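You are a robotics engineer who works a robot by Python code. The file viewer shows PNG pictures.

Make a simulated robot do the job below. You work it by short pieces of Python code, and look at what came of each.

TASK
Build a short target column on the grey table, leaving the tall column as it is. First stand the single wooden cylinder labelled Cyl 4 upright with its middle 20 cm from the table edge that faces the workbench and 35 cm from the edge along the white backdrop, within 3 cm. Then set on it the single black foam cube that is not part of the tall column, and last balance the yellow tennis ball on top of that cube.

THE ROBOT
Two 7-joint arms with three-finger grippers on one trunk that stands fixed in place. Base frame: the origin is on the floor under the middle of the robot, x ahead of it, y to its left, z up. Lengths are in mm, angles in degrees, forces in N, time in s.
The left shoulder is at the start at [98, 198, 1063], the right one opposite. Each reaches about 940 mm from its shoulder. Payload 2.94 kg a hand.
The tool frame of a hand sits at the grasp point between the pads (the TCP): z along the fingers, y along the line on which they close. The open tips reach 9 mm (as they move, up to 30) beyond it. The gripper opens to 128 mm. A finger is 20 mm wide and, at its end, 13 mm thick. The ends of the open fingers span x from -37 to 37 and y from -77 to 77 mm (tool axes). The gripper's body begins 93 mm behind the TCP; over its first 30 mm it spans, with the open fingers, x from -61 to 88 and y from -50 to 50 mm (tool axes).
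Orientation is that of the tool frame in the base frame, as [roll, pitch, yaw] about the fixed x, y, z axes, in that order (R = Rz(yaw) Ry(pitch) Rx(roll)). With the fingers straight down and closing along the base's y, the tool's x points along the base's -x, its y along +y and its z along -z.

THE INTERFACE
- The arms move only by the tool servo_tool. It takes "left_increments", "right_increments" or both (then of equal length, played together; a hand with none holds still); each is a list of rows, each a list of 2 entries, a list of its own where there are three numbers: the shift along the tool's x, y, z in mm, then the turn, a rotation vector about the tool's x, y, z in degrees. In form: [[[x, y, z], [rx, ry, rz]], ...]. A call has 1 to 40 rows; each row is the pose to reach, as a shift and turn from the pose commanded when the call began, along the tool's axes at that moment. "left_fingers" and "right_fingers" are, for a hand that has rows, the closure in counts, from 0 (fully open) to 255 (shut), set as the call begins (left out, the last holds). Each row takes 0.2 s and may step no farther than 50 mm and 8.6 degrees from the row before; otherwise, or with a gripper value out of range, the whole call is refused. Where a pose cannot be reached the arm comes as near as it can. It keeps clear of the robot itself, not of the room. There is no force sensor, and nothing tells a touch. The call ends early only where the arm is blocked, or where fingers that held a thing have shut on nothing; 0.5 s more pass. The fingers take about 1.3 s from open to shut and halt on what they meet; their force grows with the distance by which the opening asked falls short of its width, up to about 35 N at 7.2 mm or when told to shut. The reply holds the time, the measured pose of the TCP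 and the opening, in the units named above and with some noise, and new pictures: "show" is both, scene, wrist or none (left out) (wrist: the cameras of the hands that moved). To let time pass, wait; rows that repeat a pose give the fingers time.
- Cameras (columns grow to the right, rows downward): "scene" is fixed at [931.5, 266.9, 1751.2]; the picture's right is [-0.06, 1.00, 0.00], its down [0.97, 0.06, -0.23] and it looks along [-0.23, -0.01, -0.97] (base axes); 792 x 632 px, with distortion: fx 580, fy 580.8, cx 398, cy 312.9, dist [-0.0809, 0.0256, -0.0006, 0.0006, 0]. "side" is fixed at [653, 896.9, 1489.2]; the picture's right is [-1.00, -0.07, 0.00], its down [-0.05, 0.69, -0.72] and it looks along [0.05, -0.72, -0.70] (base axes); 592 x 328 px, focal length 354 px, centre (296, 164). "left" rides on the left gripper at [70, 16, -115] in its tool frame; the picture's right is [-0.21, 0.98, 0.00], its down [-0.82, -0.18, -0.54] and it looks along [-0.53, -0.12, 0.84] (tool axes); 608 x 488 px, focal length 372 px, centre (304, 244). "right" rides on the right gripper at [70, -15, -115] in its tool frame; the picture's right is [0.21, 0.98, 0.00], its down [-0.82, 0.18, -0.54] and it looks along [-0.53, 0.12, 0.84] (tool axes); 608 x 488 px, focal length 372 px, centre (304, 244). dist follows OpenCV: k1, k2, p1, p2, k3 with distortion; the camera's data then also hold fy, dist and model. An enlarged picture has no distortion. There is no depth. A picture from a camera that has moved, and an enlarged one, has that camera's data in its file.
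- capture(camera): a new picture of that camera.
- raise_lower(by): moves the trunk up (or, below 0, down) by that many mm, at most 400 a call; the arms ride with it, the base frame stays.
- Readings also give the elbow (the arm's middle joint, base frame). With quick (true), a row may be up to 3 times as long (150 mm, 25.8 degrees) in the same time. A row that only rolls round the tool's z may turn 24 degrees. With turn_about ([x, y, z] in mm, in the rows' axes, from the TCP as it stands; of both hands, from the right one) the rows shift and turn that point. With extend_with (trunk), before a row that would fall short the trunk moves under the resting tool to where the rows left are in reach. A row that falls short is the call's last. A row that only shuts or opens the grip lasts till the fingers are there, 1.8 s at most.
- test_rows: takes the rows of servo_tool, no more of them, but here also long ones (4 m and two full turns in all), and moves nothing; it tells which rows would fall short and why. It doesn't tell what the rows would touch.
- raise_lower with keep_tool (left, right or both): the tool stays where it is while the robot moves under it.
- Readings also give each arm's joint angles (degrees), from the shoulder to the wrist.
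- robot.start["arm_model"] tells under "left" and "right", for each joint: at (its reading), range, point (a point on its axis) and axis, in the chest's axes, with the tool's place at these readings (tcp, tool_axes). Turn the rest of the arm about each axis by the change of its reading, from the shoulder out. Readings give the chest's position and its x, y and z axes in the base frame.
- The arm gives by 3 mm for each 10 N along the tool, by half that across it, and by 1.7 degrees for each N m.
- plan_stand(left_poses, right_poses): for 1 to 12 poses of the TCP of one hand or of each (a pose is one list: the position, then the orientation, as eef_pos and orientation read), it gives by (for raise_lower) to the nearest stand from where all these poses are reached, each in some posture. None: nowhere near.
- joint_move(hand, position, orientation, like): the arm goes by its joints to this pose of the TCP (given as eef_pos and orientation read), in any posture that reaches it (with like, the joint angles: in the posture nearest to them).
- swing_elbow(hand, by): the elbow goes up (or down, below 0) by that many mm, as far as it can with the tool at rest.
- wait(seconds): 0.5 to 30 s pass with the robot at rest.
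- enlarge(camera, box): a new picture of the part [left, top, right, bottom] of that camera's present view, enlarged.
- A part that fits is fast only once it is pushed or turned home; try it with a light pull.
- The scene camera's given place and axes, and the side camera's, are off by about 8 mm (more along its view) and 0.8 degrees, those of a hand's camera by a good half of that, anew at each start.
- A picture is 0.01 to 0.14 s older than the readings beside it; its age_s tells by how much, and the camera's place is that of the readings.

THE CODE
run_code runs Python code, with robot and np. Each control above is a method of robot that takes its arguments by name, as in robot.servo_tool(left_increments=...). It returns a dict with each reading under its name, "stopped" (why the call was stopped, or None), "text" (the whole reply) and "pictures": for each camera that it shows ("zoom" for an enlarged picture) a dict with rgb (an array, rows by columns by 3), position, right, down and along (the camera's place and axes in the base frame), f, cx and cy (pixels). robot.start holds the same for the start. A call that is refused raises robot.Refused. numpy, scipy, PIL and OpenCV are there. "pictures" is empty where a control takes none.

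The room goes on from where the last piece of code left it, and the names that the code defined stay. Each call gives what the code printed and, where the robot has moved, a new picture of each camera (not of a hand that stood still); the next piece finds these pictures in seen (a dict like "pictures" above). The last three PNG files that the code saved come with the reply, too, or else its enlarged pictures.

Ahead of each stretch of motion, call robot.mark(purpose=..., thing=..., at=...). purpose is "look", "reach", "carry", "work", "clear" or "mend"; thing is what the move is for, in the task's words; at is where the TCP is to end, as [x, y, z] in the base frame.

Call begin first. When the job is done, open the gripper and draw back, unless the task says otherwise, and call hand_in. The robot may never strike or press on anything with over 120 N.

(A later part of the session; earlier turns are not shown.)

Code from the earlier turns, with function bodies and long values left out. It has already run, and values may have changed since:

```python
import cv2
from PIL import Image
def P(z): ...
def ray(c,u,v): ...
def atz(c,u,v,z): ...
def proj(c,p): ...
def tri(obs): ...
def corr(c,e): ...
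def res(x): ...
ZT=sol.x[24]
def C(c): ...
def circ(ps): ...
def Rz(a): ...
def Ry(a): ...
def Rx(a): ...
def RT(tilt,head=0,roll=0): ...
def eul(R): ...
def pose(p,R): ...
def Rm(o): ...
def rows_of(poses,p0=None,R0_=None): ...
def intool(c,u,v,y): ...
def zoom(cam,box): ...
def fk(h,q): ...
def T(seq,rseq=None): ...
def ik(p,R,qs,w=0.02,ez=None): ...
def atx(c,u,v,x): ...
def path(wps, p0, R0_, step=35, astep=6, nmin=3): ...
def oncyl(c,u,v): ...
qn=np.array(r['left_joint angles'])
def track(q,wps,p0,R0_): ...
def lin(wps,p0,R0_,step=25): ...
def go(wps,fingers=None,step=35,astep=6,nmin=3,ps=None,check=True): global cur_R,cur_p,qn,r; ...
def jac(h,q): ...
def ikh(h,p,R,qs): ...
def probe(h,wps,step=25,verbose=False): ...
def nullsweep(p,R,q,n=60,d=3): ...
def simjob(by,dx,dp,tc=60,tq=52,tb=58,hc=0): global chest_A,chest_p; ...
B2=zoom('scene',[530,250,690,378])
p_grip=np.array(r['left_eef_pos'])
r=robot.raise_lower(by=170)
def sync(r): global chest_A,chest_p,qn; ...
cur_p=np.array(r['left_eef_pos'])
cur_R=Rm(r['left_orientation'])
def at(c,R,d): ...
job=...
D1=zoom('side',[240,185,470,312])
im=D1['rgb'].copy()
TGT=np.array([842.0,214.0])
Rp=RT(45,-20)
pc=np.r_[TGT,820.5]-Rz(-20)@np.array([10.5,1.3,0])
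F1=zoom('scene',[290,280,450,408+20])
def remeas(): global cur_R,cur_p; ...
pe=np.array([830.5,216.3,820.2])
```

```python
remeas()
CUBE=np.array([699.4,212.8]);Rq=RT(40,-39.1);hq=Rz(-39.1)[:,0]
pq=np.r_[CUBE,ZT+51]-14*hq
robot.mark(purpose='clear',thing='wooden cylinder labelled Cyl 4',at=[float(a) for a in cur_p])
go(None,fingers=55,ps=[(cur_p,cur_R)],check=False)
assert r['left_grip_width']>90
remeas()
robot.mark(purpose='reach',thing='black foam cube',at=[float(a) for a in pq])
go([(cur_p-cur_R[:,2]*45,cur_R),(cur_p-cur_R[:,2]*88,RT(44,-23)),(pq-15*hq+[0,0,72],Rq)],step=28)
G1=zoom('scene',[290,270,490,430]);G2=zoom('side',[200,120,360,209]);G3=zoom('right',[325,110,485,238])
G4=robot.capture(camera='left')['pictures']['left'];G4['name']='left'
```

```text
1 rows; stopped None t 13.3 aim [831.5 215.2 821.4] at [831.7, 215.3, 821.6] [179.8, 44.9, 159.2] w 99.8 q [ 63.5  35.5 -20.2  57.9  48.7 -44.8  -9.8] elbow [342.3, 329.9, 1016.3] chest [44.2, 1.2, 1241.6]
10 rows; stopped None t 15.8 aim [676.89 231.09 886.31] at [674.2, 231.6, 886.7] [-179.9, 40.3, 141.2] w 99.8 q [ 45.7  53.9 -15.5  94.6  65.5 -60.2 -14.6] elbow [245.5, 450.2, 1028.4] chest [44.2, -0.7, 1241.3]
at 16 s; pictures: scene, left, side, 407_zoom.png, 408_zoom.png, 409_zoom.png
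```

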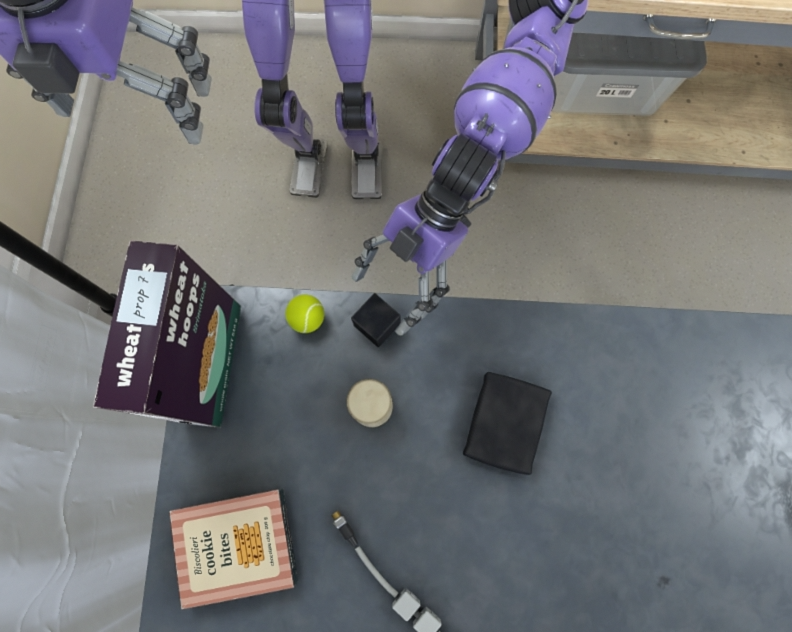

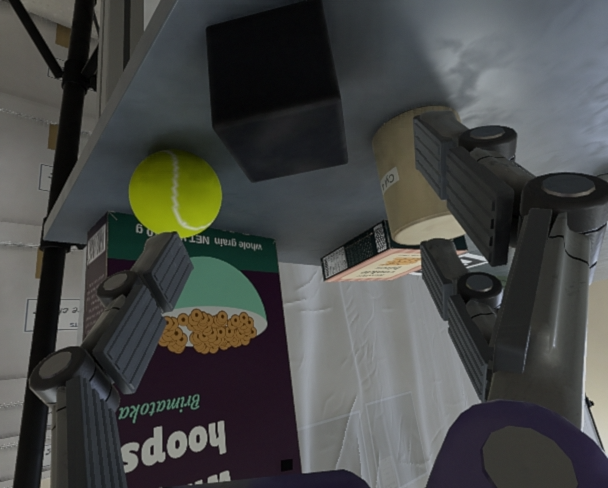

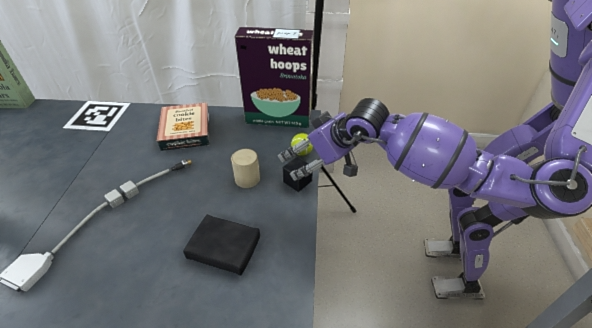

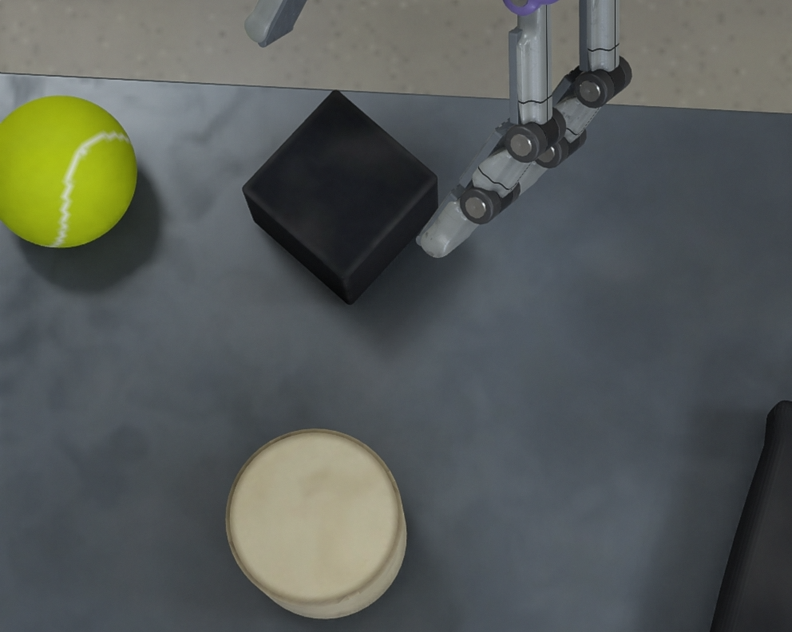

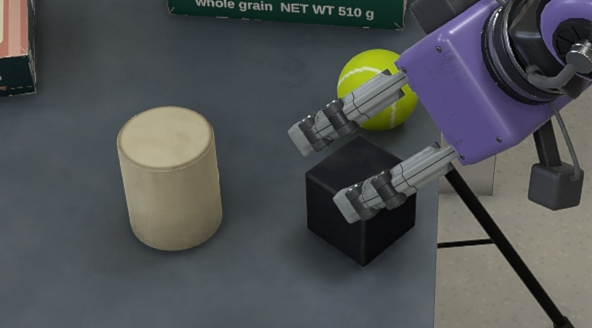

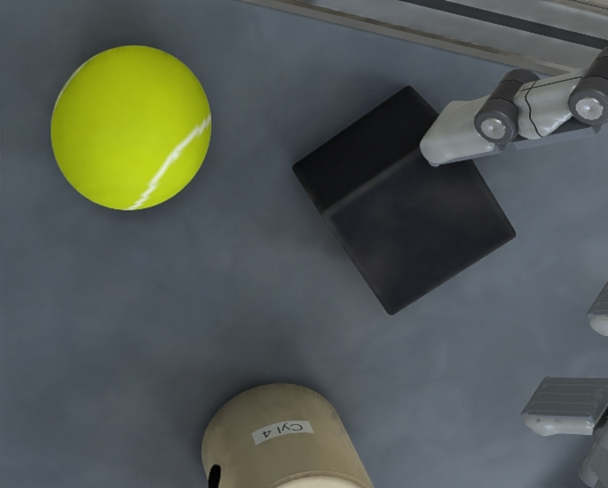

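```python
print('cyl',circ([atz(C(G1),u,v,845) for u,v in [(226,516),(316,429),(403,516),(314,604)]]),circ([atz(C(G3),u,v,ZT+1) for u,v in [(202,450),(222,405),(280,383),(325,398)]]))
print('cyl top',tri([(C(G1),314.5,516.5),(C(G2),166,138)]))
print('cube scene',[atz(C(G1),u,v,821.5) for u,v in [(337,90),(243,189),(346,277),(438,177)]])
print('cube hand top',[atz(C(G4),u,v,821.5) for u,v in [(212,125),(252,182),(347,163),(341,98)]],'bottom',atz(C(G4),206,28,ZT))
print('tri',[tri([(C(G1),*a),(C(G4),*b)]) for a,b in [((337,90),(212,125)),((243,189),(252,182)),((346,277),(347,163))]])
print('ball',tri([(C(G1),60,172),(C(G3),131,128),(C(G4),175,194.5)]))
```

```text
cyl (array([840.19, 212.39,  34.53]), np.float64(0.3169600949610114)) (array([840.63, 212.52,  34.37]), np.float64(0.3498358066413374))
cyl top (array([840.6, 212.5, 846.3]), [0.0, 0.0])
cube scene [array([658.84, 208.65, 821.5 ]), array([703.96, 172.09, 821.5 ]), array([739.17, 217.52, 821.5 ]), array([694.5 , 253.34, 821.5 ])]
cube hand top [array([657.22, 207.13, 821.5 ]), array([703.69, 170.26, 821.5 ]), array([740.21, 214.59, 821.5 ]), array([695.  , 251.65, 821.5 ])] bottom [658.62 206.   763.31]
tri [(array([657.9, 207.9, 821.3]), [1.1, 1.1]), (array([703.5, 171.6, 821.9]), [0.7, 0.7]), (array([738.9, 216.8, 822.6]), [1.0, 1.0])]
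ball (array([693.5,  89.8, 796. ]), [1.0, 0.5, 1.4])
at 16 s; pictures: none, as the robot has not moved
```

```python
remeas()
COL=np.array([840.5,212.4]);CUBE=np.array([699.0,212.0])
pq=np.r_[CUBE,ZT+51]-14*hq
go([(pq,Rq)],step=22)
remeas()
assert np.linalg.norm(cur_p-pq)<4
go(None,fingers=150,ps=[(cur_p,cur_R)],check=False)
remeas();p_grip,R_grip=cur_p.copy(),cur_R.copy()
H1=zoom('scene',[320,255,460,367])
H2=robot.capture(camera='left')['pictures']['left'];H2['name']='left'
H3=zoom('side',[250,140,360,201])
```

```text
6 rows; stopped None t 17.3 aim [688.14 220.83 814.31] at [689.4, 219.6, 813.4] [-180.0, 39.9, 141.0] w 99.8 q [ 46.5  47.8 -19.5  85.1  62.8 -54.2 -20.4] elbow [250.7, 422.9, 1002.4] chest [44.3, -0.6, 1241.3]
1 rows; stopped None t 18.5 aim [689.4 219.6 813.4] at [689.5, 219.6, 813.6] [-180.0, 39.9, 141.0] w 59.4 q [ 46.5  47.8 -19.5  85.1  62.8 -54.2 -20.4] elbow [250.7, 422.9, 1002.4] chest [44.3, -0.6, 1241.3]
at 19 s; pictures: scene, left, side, 415_zoom.png, 417_zoom.png
```

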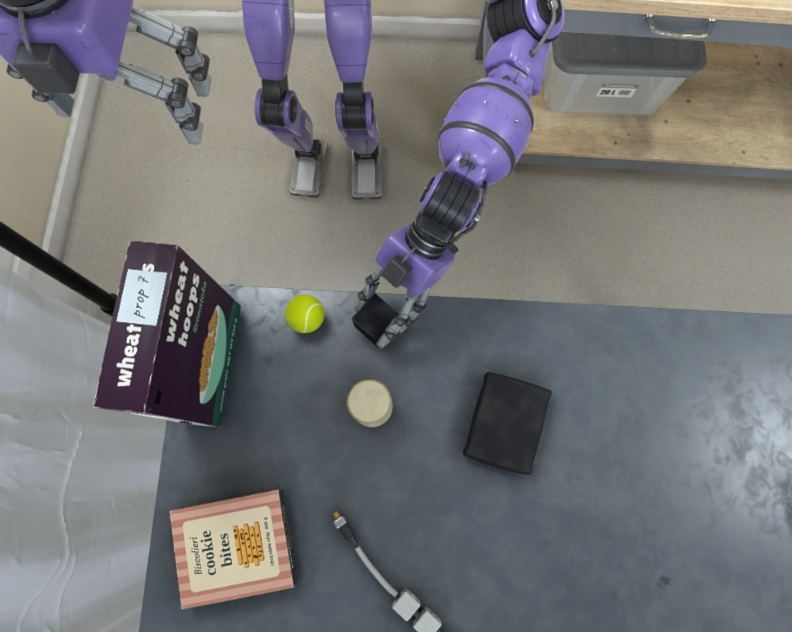

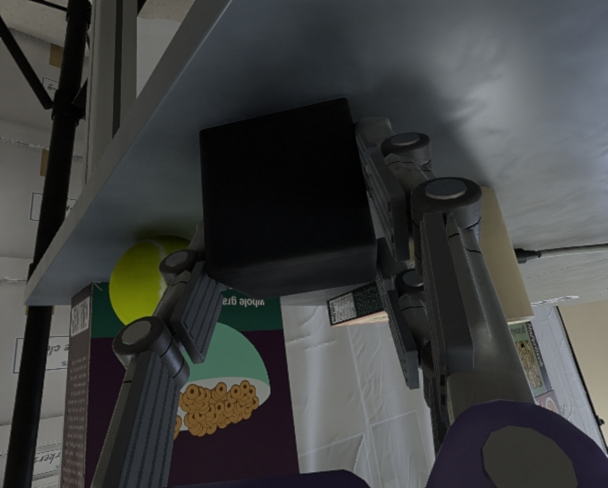

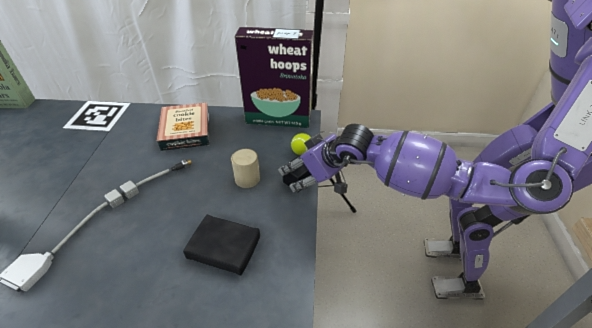

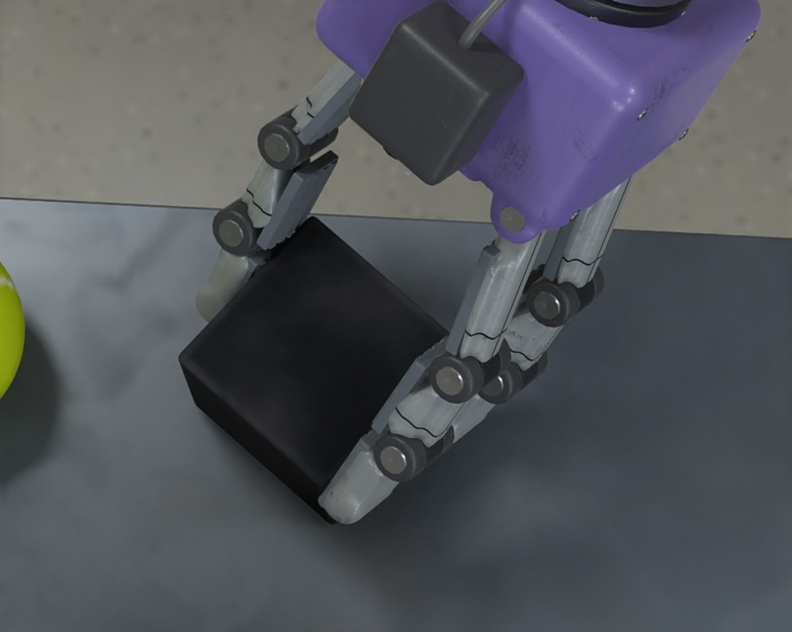

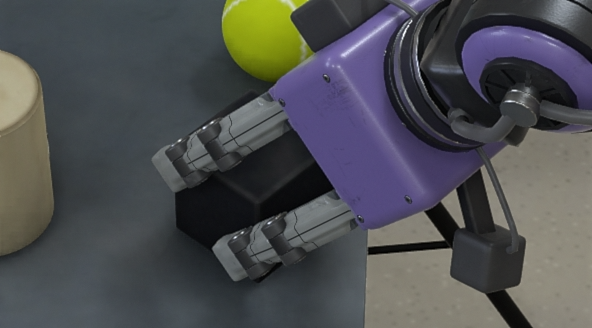

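```python
a,b=[atz(C(H1),u,v,821.5) for u,v in [(313,215),(178,358)]];print(a,b)
shift=((a+b)/2)[:2]-np.array([658.84+703.96,208.65+172.09])/2
cc=np.array([699.1,212.9])+shift;off=Rz(39.0)@np.r_[cc-p_grip[:2],0];print(cc,off)
hd=-15;Rp=Rz(hd+39.0)@R_grip
pcu=np.r_[COL,p_grip[2]+83]-Rz(hd)@off
robot.mark(purpose='carry',thing='black foam cube',at=[float(a) for a in pcu])
go([(cur_p+[6,0,55],cur_R),(np.array([750,218,pcu[2]+22]),Rz(12)@R_grip),(pcu+[-15,0,20],Rp),(pcu+[0,0,9],Rp)],step=25)
remeas()
I1=zoom('scene',[300,335,440,447]);I2=zoom('side',[190,115,330,193]);I3=zoom('left',[140,0,460,257])
```

```text
[659.23 209.21 821.5 ] [704.69 172.58 821.5 ]
[699.66 213.42] [11.78  1.59  0.  ]
12 rows; stopped None t 21.2 aim [828.71 213.91 905.6 ] at [829.3, 213.7, 905.5] [-179.9, 40.1, 164.9] w 59.4 q [ 68.3  40.2 -21.8  67.6  44.  -60.1   5.9] elbow [357.8, 350.6, 1051.2] chest [44.5, -0.7, 1241.3]
at 21 s; pictures: scene, left, side, 421_zoom.png, 422_zoom.png, 423_zoom.png
```

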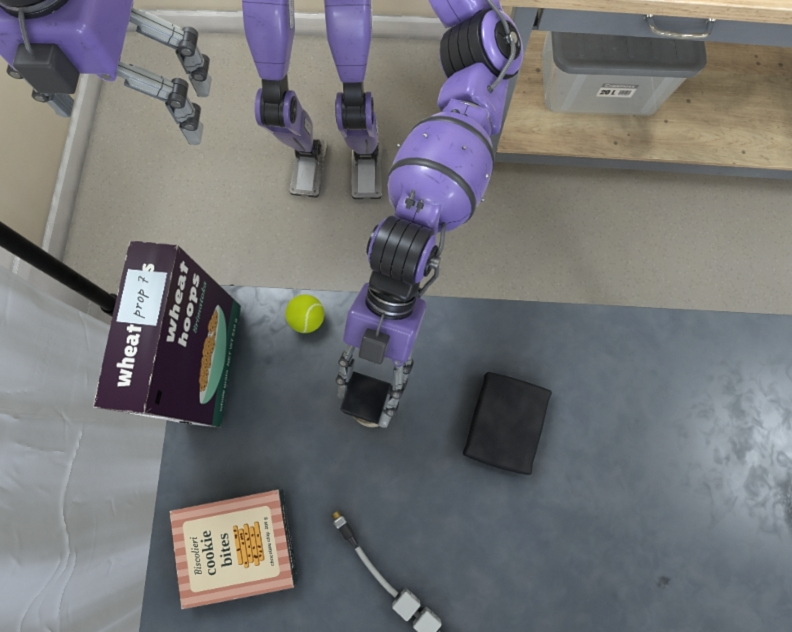

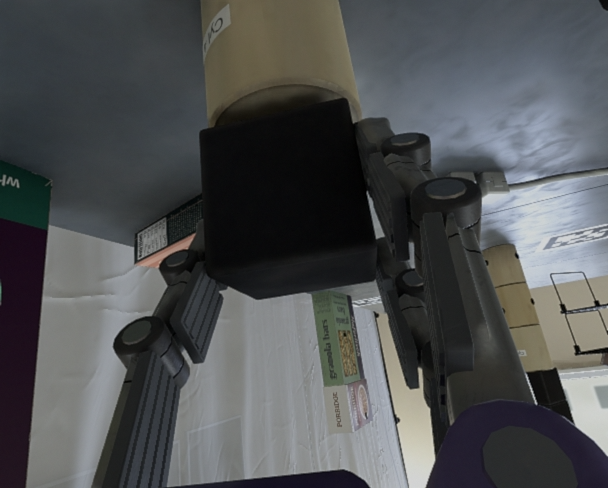

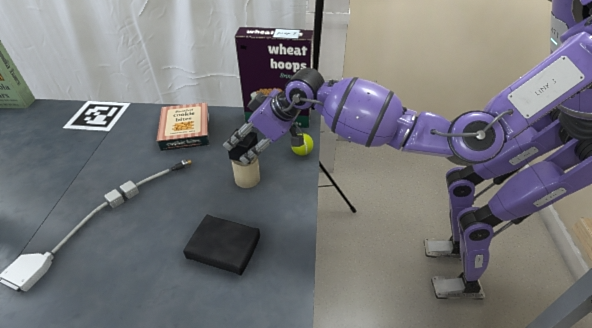

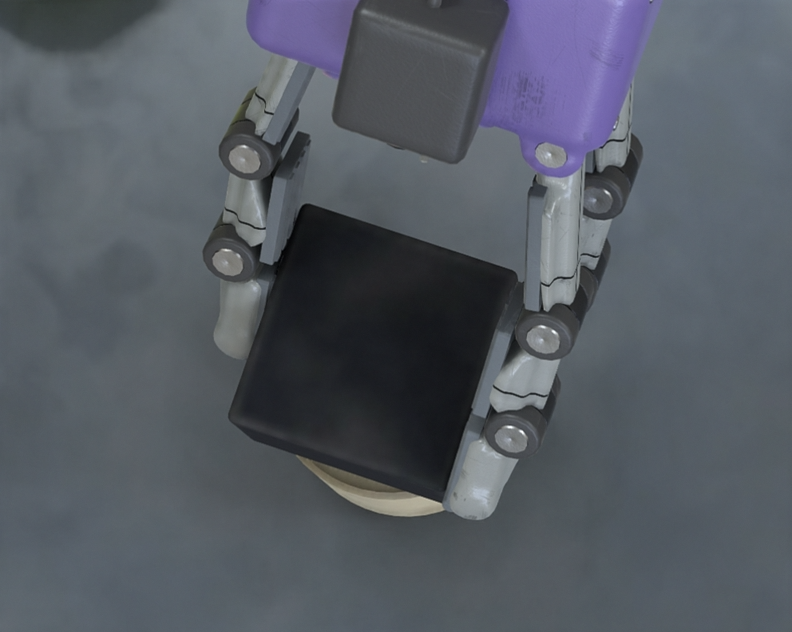

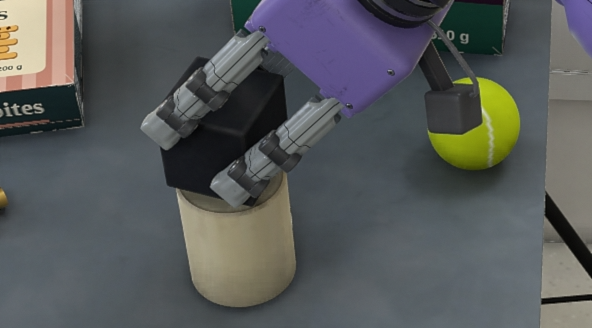

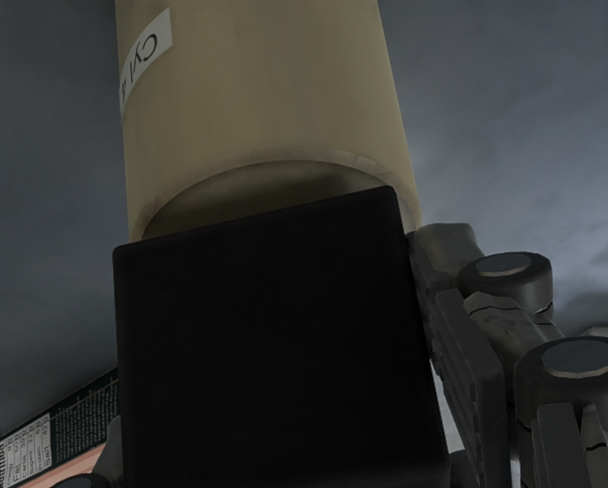

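```python
zt_=821.5+cur_p[2]-p_grip[2]
cs=np.array([atz(C(I1),u,v,zt_) for u,v in [(304,204),(229,418),(443,500),(518,272)]]);print(cs,cs.mean(0))
def ring(c,ctr,rad,z): return np.array([proj(C(c),[ctr[0]+rad*np.cos(t),ctr[1]+rad*np.sin(t),z]) for t in np.linspace(0,2*np.pi,120)])
for z,rad in ((ZT,33),(ZT+1.7,34.7),(844,34.7),(846,34.7),(846,33),(848,33)):
    a=ring(G2,COL,rad,z);b=ring(I2,COL,rad,z);c=ring(I3,COL,rad,z);print(z,rad,'G2',a[:,1].min(),a[:,1].max(),'I2',b[:,1].max(),'I3',c[:,1].min(),c[:,0].min(),c[:,0].max())
print(G2['rgb'][100:112,166].mean(1),G2['rgb'][160:178,168].mean(1),G2['rgb'][244:256,175].mean(1))
Image.fromarray(G2['rgb'][90:270,90:250]).resize((800,900),Image.BICUBIC).save('g2.png')
```

```text
[[805.43 190.66 913.4 ]
 [861.14 175.58 913.4 ]
 [878.72 231.29 913.4 ]
 [820.07 246.97 913.4 ]] [841.34 211.12 913.4 ]
763.3086471435325 33 G2 187.2719310299566 249.67201603982312 I2 305.9090166157295 I3 -133.15638866125545 119.87196047210799 361.1731830019919
765.0086471435326 34.7 G2 184.2004809823412 249.81902200595044 I2 306.07675621497617 I3 -136.30003750701604 113.50293200538903 368.27202720368837
844 34.7 G2 108.45111196150692 173.83993574597164 I2 219.3816252885585 I3 140.64300317291202 131.18048543436038 421.09528656151707
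846 34.7 G2 106.4218766693761 171.79843220236302 I2 217.05218931200184 I3 148.8816916425044 131.6915681552448 422.6323108546931
846 33 G2 107.94189901074813 170.111325973772 I2 215.12713463479764 I3 155.2083208314791 139.29962918135465 415.5167200181916
848 33 G2 105.90642808485845 168.06383699971903 I2 212.79086904628372 I3 163.44530908276562 139.84158037444485 417.03790178631846
[ 77.    78.    76.33  77.33  74.    74.33 105.   136.33 157.   161.
 161.67 160.  ] [167.   166.33 166.67 166.   166.67 164.33 146.67 124.67 117.33 117.67
 125.67 128.33 111.67 115.   116.67 114.33 114.67 113.33] [90.   90.   88.33 84.33 86.67 84.   62.67 39.67 42.67 46.   49.67 53.33]
at 21 s; pictures: g2.png
```

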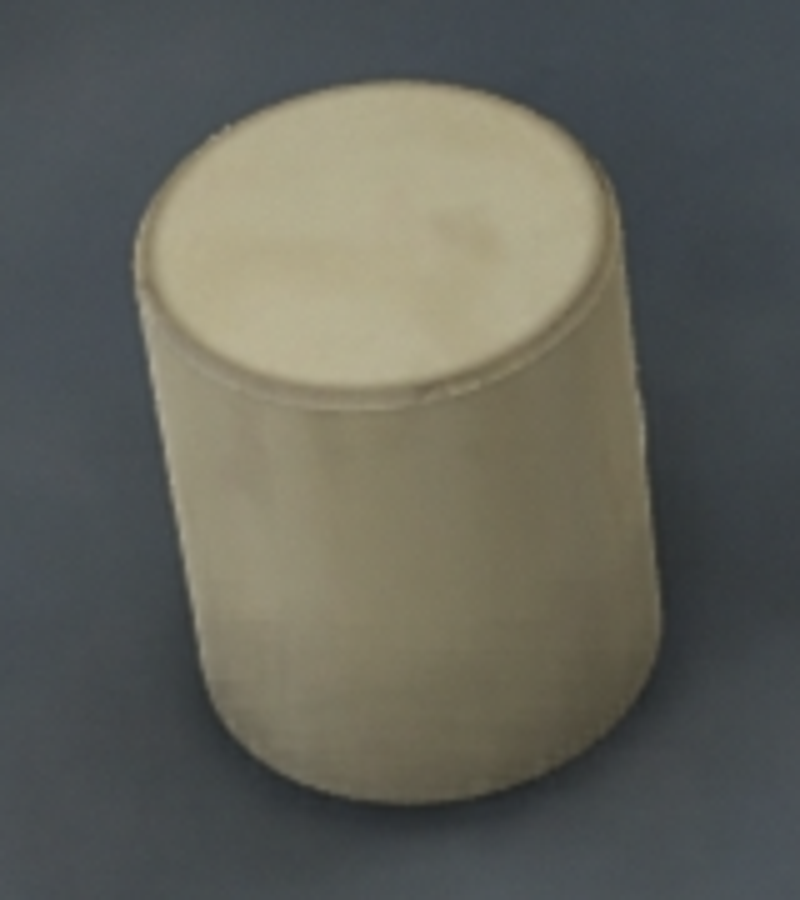

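```python
pe=np.array([cur_p[0]-0.8,cur_p[1]+1.2,897.6])
go(None,ps=[(cur_p+(pe-cur_p)*np.array([a,a,b]),cur_R) for a,b in ((.6,.35),(1,.65),(1,.88),(1,1))])
remeas()
I4=zoom('left',[140,0,460,257]);I5=zoom('side',[190,115,330,193])
BALL=np.array([693.6,89.9,796.3]);Rb=RT(20,-30);pb=BALL-Rb@np.array([0,2.3,15])
for tl in (30,35,40,45):
    Rt=RT(tl,-10);pt=np.r_[COL,941.5]-Rt@np.array([0,2.3,15])
    print(tl,T([(cur_p-cur_R[:,2]*70,cur_R),(pb-Rb[:,2]*70,Rb),(pb,Rb),(pb+[10,10,120],Rb),(pt+[0,0,25],Rt),(pt,Rt),(pt-Rt[:,2]*120,Rt)])[:150])
```

```text
4 rows; stopped None t 22.3 aim [828.5 214.9 897.6] at [828.0, 215.1, 899.6] [-179.9, 40.1, 164.8] w 59.4 q [ 67.8  40.  -21.8  67.3  43.9 -59.4   5.6] elbow [355.0, 348.2, 1047.3] chest [44.1, -0.7, 1241.4]
30 every row is in reach
35 every row is in reach
40 every row is in reach
45 every row is in reach
at 22 s; pictures: scene, left, side, 427_zoom.png, 428_zoom.png
```

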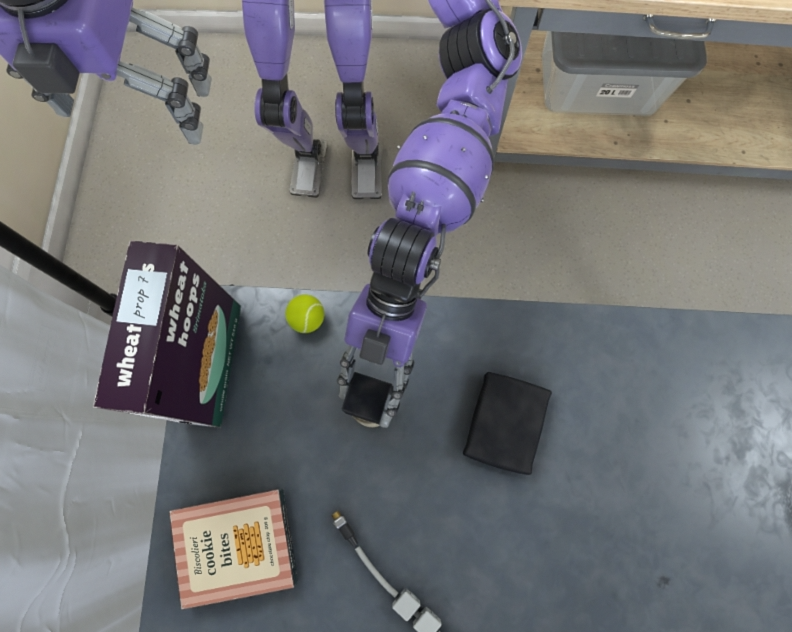

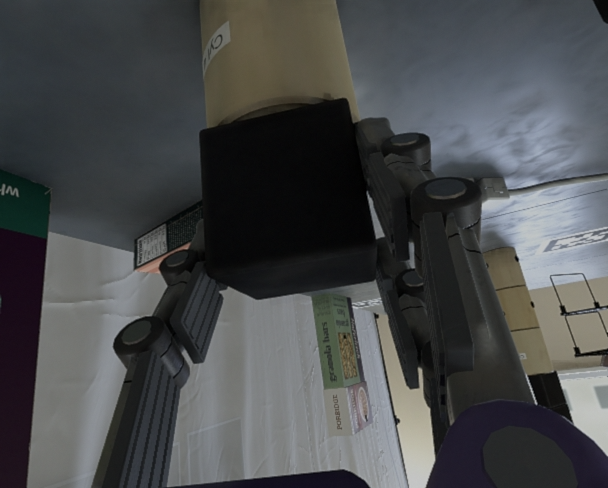

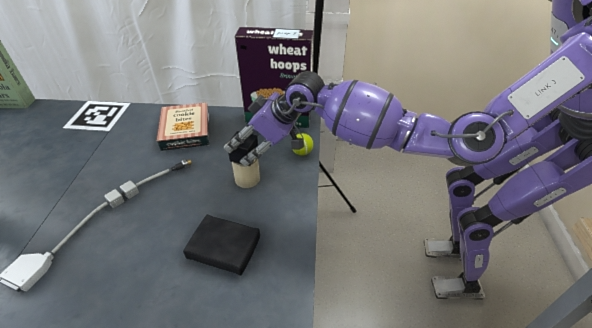

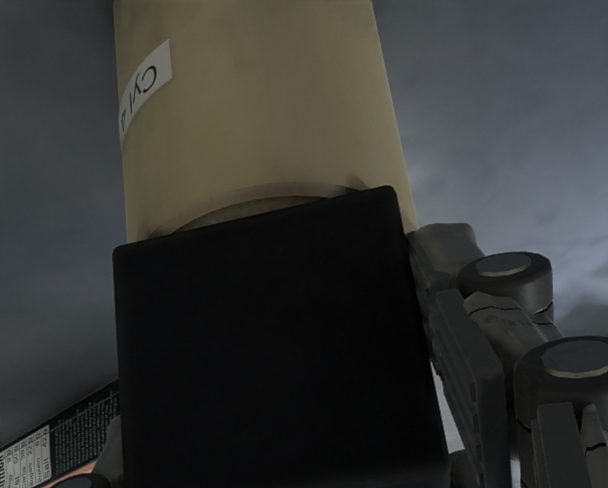

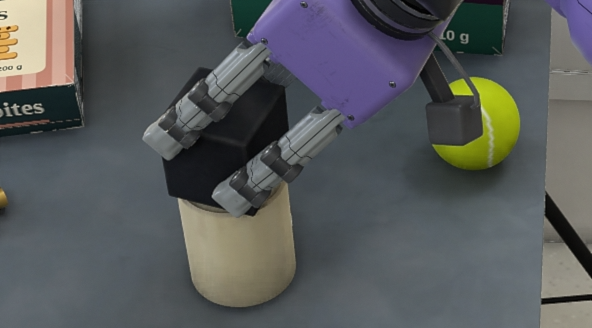

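```python
print(robot.capture(camera='left').get('left_eef_pos'))
robot.mark(purpose='clear',thing='black foam cube',at=[float(a) for a in cur_p])
go(None,fingers=55,ps=[(cur_p,cur_R)],check=False)
assert r['left_grip_width']>90
remeas()
J0=zoom('left',[140,0,460,257])
robot.mark(purpose='reach',thing='yellow tennis ball',at=[float(a) for a in pb])
hv=Rz(-15)[:,0]
go([(cur_p-hv*45+[0,0,15],cur_R),(cur_p-hv*100+[0,0,22],RT(36,-17)),(pb-Rb[:,2]*72,Rb)],step=28)
remeas()
J1=zoom('scene',[250,260,470,436]);J2=zoom('side',[190,115,330,193]);J3=zoom('left',[120,0,440,257])
```

```text
None
1 rows; stopped None t 23.6 aim [828.  215.1 899.6] at [827.8, 215.5, 898.4] [-180.0, 39.9, 164.8] w 100.3 q [ 67.9  39.9 -21.9  67.2  43.8 -59.4   5.6] elbow [358.2, 349.3, 1048.8] chest [44.3, -0.6, 1241.3]
13 rows; stopped None t 26.6 aim [666.68 102.79 878.05] at [667.7, 102.5, 878.4] [180.0, 19.9, 150.3] w 100.3 q [ 64.3  40.  -30.4  92.1  48.3 -86.2  13.8] elbow [342.4, 355.3, 1027.9] chest [44.3, -0.7, 1241.3]
at 27 s; pictures: scene, left, side, 439_zoom.png, 440_zoom.png, 441_zoom.png
```

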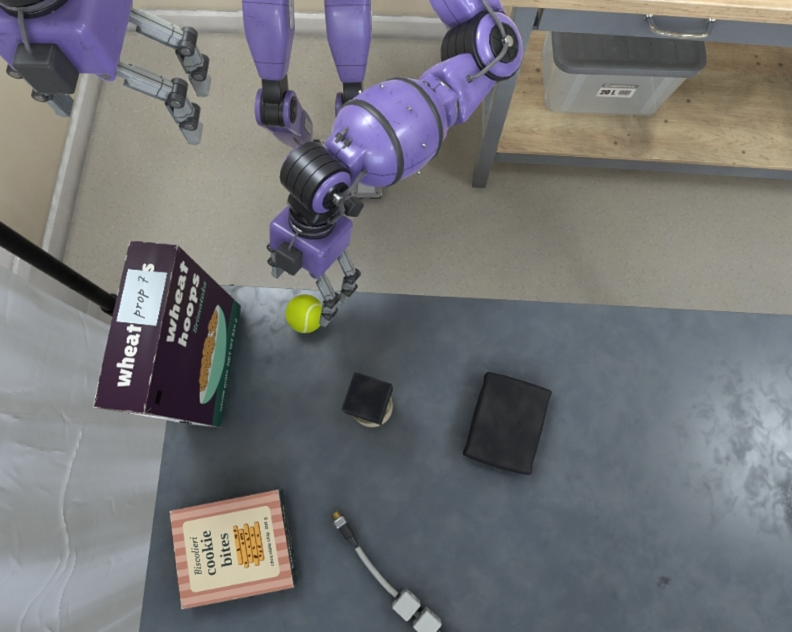

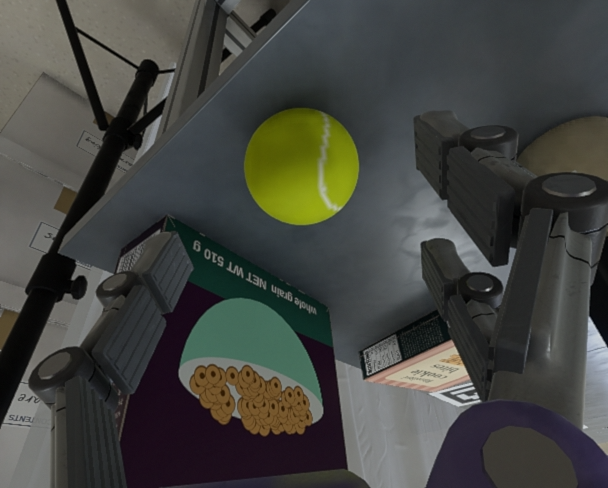

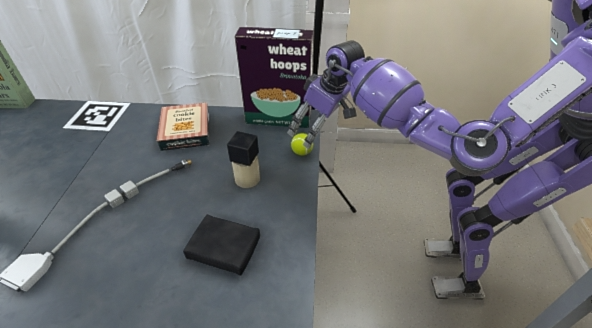

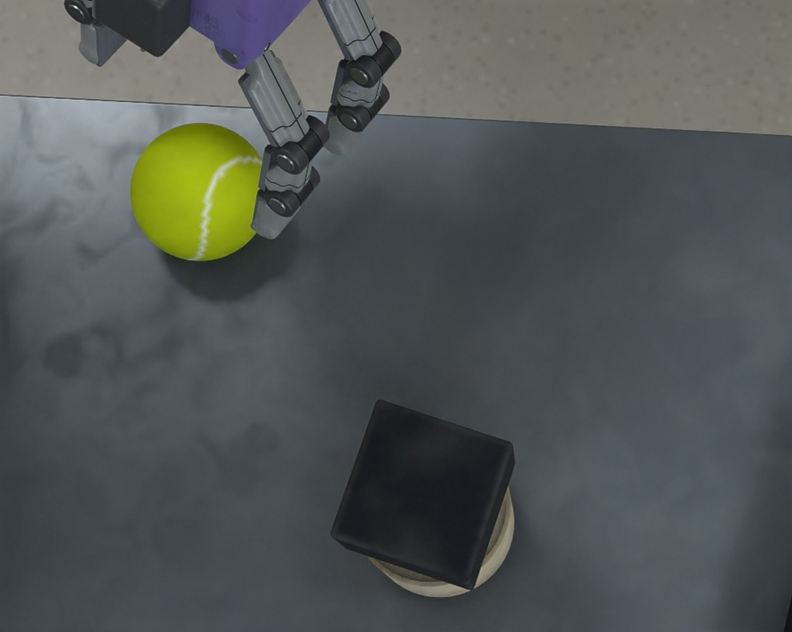

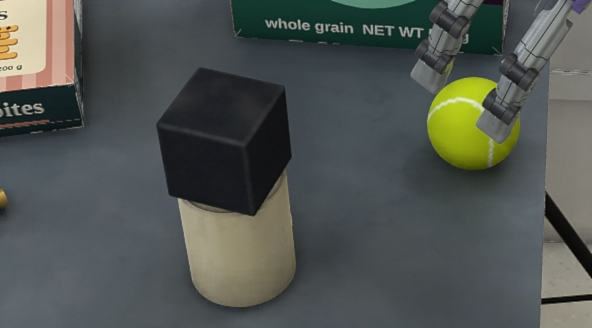

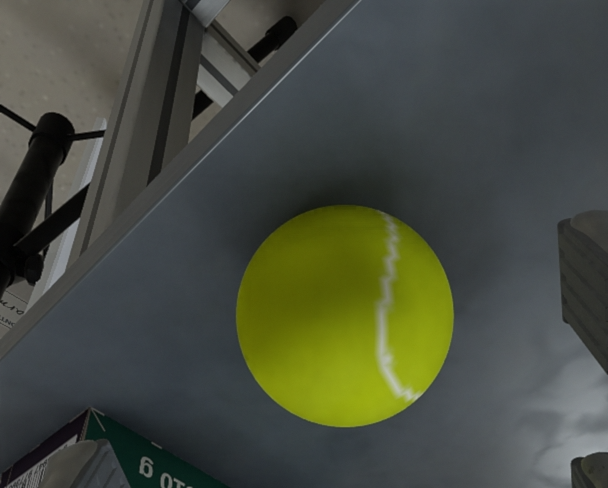

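```python
def ballfit(c,rad=33.1):
    im=c['rgb'].astype(float);m=((im[...,1]-im[...,2]>0.33*im[...,1])&(im[...,1]>im[...,0]*0.97)&(im[...,1]>25)).astype(np.uint8)
    m=cv2.morphologyEx(m,cv2.MORPH_OPEN,np.ones((3,3),np.uint8))
    cs=[k[:,0] for k in cv2.findContours(m,cv2.RETR_EXTERNAL,cv2.CHAIN_APPROX_NONE)[0] if len(k)>60]
    uv=np.concatenate(cs).astype(float);cc=C(c)
    d=((uv[:,:1]-cc['cx'])*cc['right']+(uv[:,1:]-cc['cy'])*cc['down'])/cc['f']+cc['along'];d/=np.linalg.norm(d,axis=1)[:,None]
    best=None;g=np.random.default_rng(1)
    for i in range(600):
        try: n=np.linalg.solve(d[g.choice(len(d),3,replace=False)],np.ones(3))
        except Exception: continue
        a=np.arccos(min(1,1/np.linalg.norm(n)))
        if a>0.5: continue
        inl=np.abs(np.arccos(np.clip(d@n/np.linalg.norm(n),-1,1))-a)<1.2/cc['f']
        if best is None or inl.sum()>best.sum(): best=inl
    n=np.linalg.lstsq(d[best],np.ones(best.sum()),rcond=None)[0];a=np.arccos(1/np.linalg.norm(n))+.3/cc['f'];n/=np.linalg.norm(n)
    p=cc['position']+n*rad/np.sin(a)
    return p,(cc,*proj(cc,p))
f1,f2,f3=[ballfit(c) for c in (J1,J2,J3)]
print(f1[0],f2[0],f3[0],tri([f1[1],f2[1],f3[1]]),atz(*f3[1],796.4))
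cs=[tri([(C(J1),*a),(C(J2),*b)]) for a,b in [((378,401),(285,86)),((332,535),(200,68)),((473,588),(157,124)),((512,444),(245,146))]]
print(cs,np.mean([c[0] for c in cs],0))
```

```text
[693.33  89.33 791.51] [694.35  95.44 800.67] [695.36  87.68 795.44] (array([694.5,  89.4, 796.2]), [0.7, 0.5, 1.2]) [694.69  88.19 796.4 ]
[(array([805.3, 191.7, 906.4]), [0.2, 0.2]), (array([860.6, 177.1, 905.9]), [0.1, 0.1]), (array([877. , 234.6, 907.8]), [1.9, 1.9]), (array([820.2, 247.7, 906. ]), [0.1, 0.1])] [840.78 212.77 906.52]
at 27 s; pictures: none, as the robot has not moved
```

```python
BALL=np.array([694.3,89.0,796.4]);pb=BALL-Rb@np.array([0,2.3,15])
go([(pb,Rb)],step=20)
remeas()
K0=zoom('left',[130,80,470,353]);f=ballfit(K0);bt=cur_R.T@(atz(*f[1],796.4)-cur_p);print(f[0],bt,cur_R.T@(f[0]-cur_p))
assert np.linalg.norm(bt-[0,2.3,15])<6
go(None,fingers=139,ps=[(cur_p,cur_R)],check=False)
remeas();p_grip,R_grip=cur_p.copy(),cur_R.copy()
K1=zoom('left',[130,80,470,353]);K2=zoom('scene',[245,260,375,364]);K3=zoom('side',[250,110,360,171])
fs=[ballfit(c) for c in (K1,K2,K3)];print([f[0] for f in fs],tri([f[1] for f in fs]))
bt1=cur_R.T@(fs[0][0]-cur_p);print(bt1,cur_R.T@(tri([f[1] for f in fs])[0]-cur_p))
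```

```text
6 rows; stopped None t 28.2 aim [688.71  89.57 810.5 ] at [688.6, 88.3, 809.1] [180.0, 20.2, 149.9] w 100.3 q [ 64.   35.  -33.5  80.7  44.8 -77.2   9. ] elbow [344.9, 324.4, 1011.2] chest [44.2, -0.6, 1241.3]
[694.81  88.11 794.62] [ 1.26  3.3  13.07] [-0.13  2.95 15.48]
1 rows; stopped None t 29.1 aim [688.6  88.3 809.1] at [688.6, 88.2, 808.8] [180.0, 20.2, 149.9] w 58.9 q [ 63.9  35.  -33.5  80.7  44.7 -77.2   9. ] elbow [344.9, 324.4, 1011.2] chest [44.4, -0.6, 1241.3]
[array([694.78,  90.04, 794.5 ]), array([687.61,  85.17, 763.14]), array([694.82,  81.27, 787.4 ])] (array([694.7,  90.5, 794.9]), [0.3, 0.7, 0.5])
[ 0.78  4.69 14.95] [ 0.93  5.05 14.47]
at 29 s; pictures: scene, left, side, 447_zoom.png, 448_zoom.png, 449_zoom.png
```

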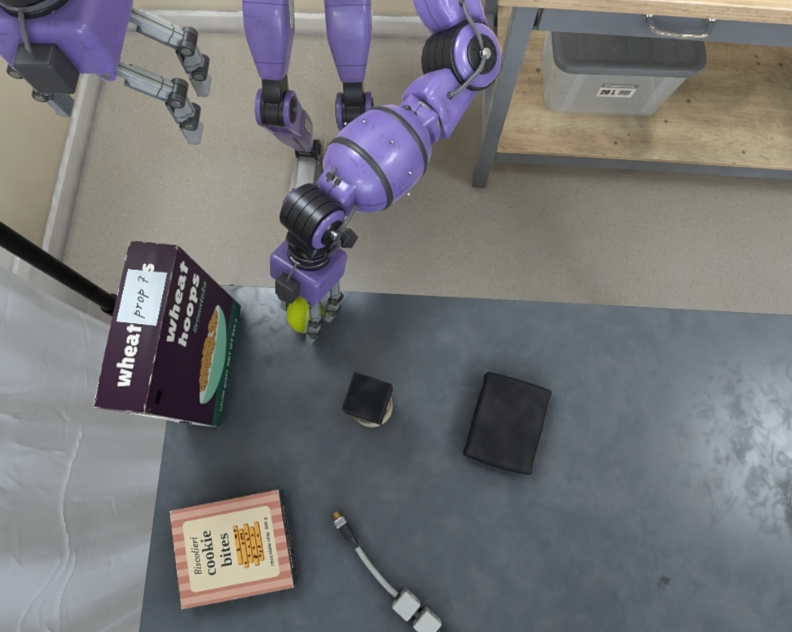

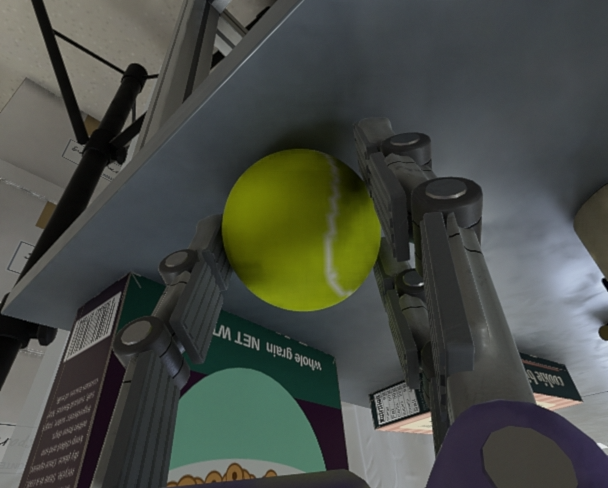

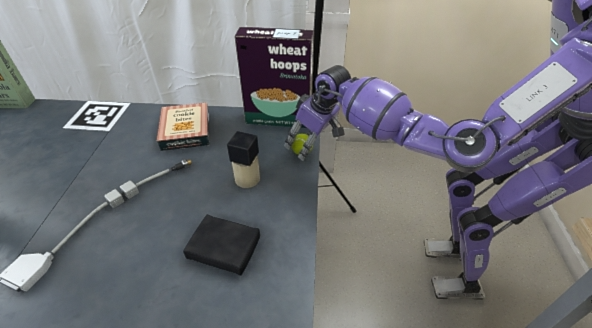

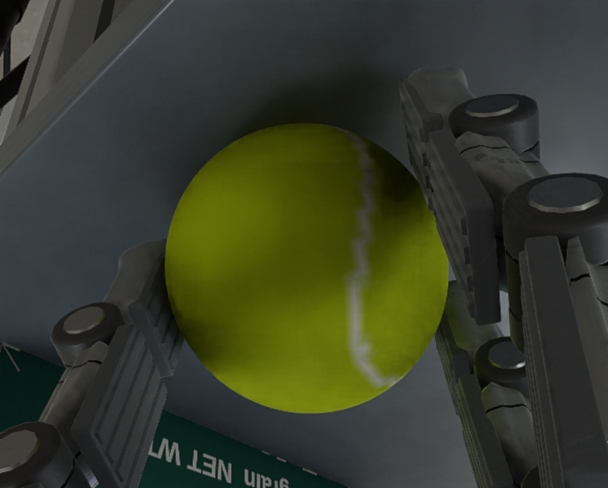

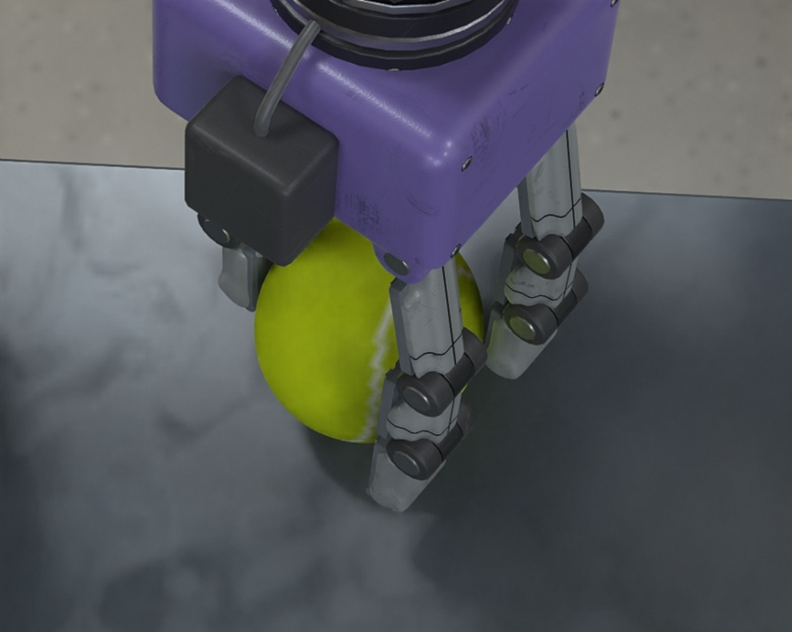

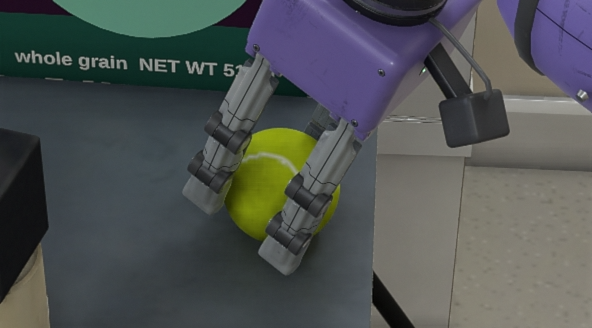

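```python
go(None,fingers=146,ps=[(cur_p,cur_R)],check=False)
remeas();p_grip,R_grip=cur_p.copy(),cur_R.copy()
K4=zoom('left',[130,80,470,353]);f=ballfit(K4);bt2=cur_R.T@(f[0]-cur_p);print(f[0],bt2)
assert r['left_grip_width']>56.5 and np.linalg.norm(bt2-bt1)<3
BT=np.array([0.3,4.2,13.3]);TOP=np.array([840.7,212.5,908.1])
Rt=RT(32,-10);pt=TOP+[0,0,33]-Rt@BT
robot.mark(purpose='carry',thing='yellow tennis ball',at=[float(a) for a in pt])
go([(cur_p+[5,6,65],cur_R),(np.array([750,145,pt[2]+20]),RT(26,-20)),(pt+[-14,-10,22],Rt),(pt+[0,0,8],Rt)],step=25)
remeas()
L1=zoom('left',[130,20,470,293+40]);L2=zoom('scene',[300,335,440,447]);L3=zoom('side',[190,95,310,162])
fs=[ballfit(c) for c in (L1,L2,L3)];print([f[0] for f in fs],tri([f[1] for f in fs]),cur_R.T@(fs[0][0]-cur_p))
```

```text
1 rows; stopped None t 29.9 aim [688.6  88.2 808.8] at [688.6, 88.3, 808.6] [180.0, 20.2, 149.9] w 54.6 q [ 63.9  35.  -33.5  80.7  44.7 -77.2   9. ] elbow [344.9, 324.4, 1011.2] chest [44.4, -0.6, 1241.3]
[691.05  97.3  798.12] [5.87 9.02 9.01]
Traceback (most recent call last):
  File "code40", line 5, in <module>
    assert r['left_grip_width']>56.5 and np.linalg.norm(bt2-bt1)<3
           ^^^^^^^^^^^^^^^^^^^^^^^^^^^^^^^^^^^^^^^^^^^^^^^^^^^^^^^
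AssertionError
at 30 s; pictures: scene, left, side, 452_zoom.png
```

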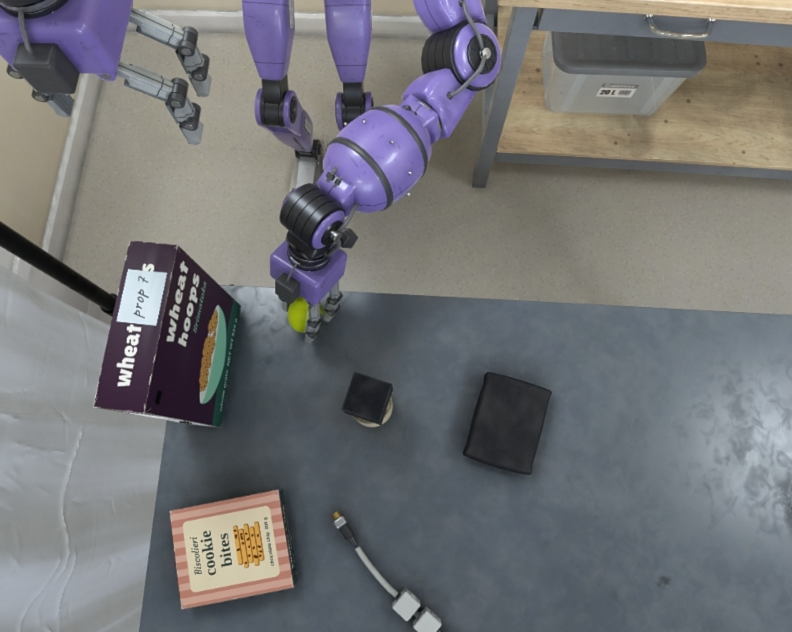

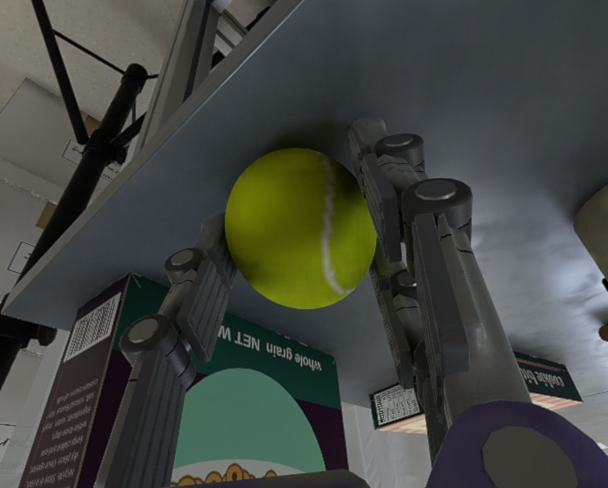

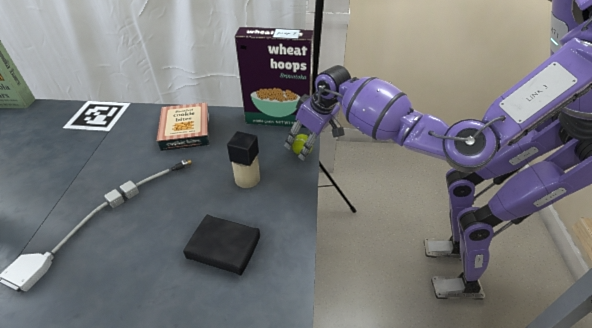

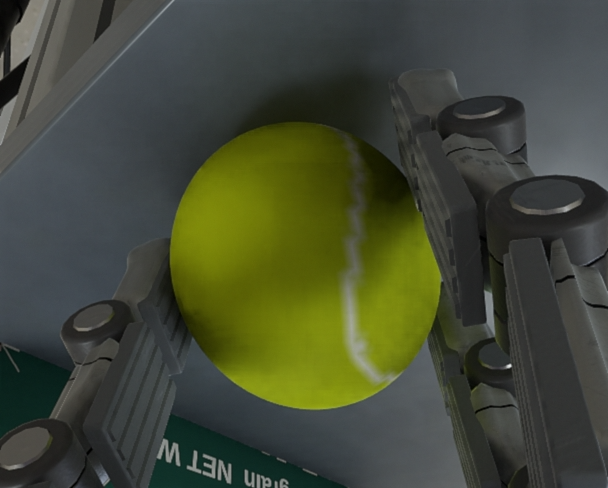

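```python
BT=np.array([0.5,4.2,13.5]);TOP=np.array([840.7,212.5,908.1])
Rt=RT(32,-10);pt=TOP+[0,0,33]-Rt@BT
robot.mark(purpose='carry',thing='yellow tennis ball',at=[float(a) for a in pt])
go([(cur_p+[5,6,65],cur_R),(np.array([750,145,pt[2]+20]),RT(26,-20)),(pt+[-14,-10,22],Rt),(pt+[0,0,8],Rt)],step=25)
remeas()
L1=zoom('left',[130,40,470,313]);L2=zoom('scene',[300,335,440,447]);L3=zoom('side',[190,95,310,162])
print(pt)
```

```text
17 rows; stopped None t 33.7 aim [833.34 209.53 960.81] at [833.8, 210.1, 962.1] [-180.0, 31.9, 169.8] w 54.6 q [ 77.8  40.3 -23.8  63.8  44.4 -73.7  11.5] elbow [393.3, 332.7, 1097.6] chest [42.7, 0.2, 1242.2]
[833.34 209.53 952.81]
at 34 s; pictures: scene, left, side, 456_zoom.png, 457_zoom.png, 458_zoom.png
```

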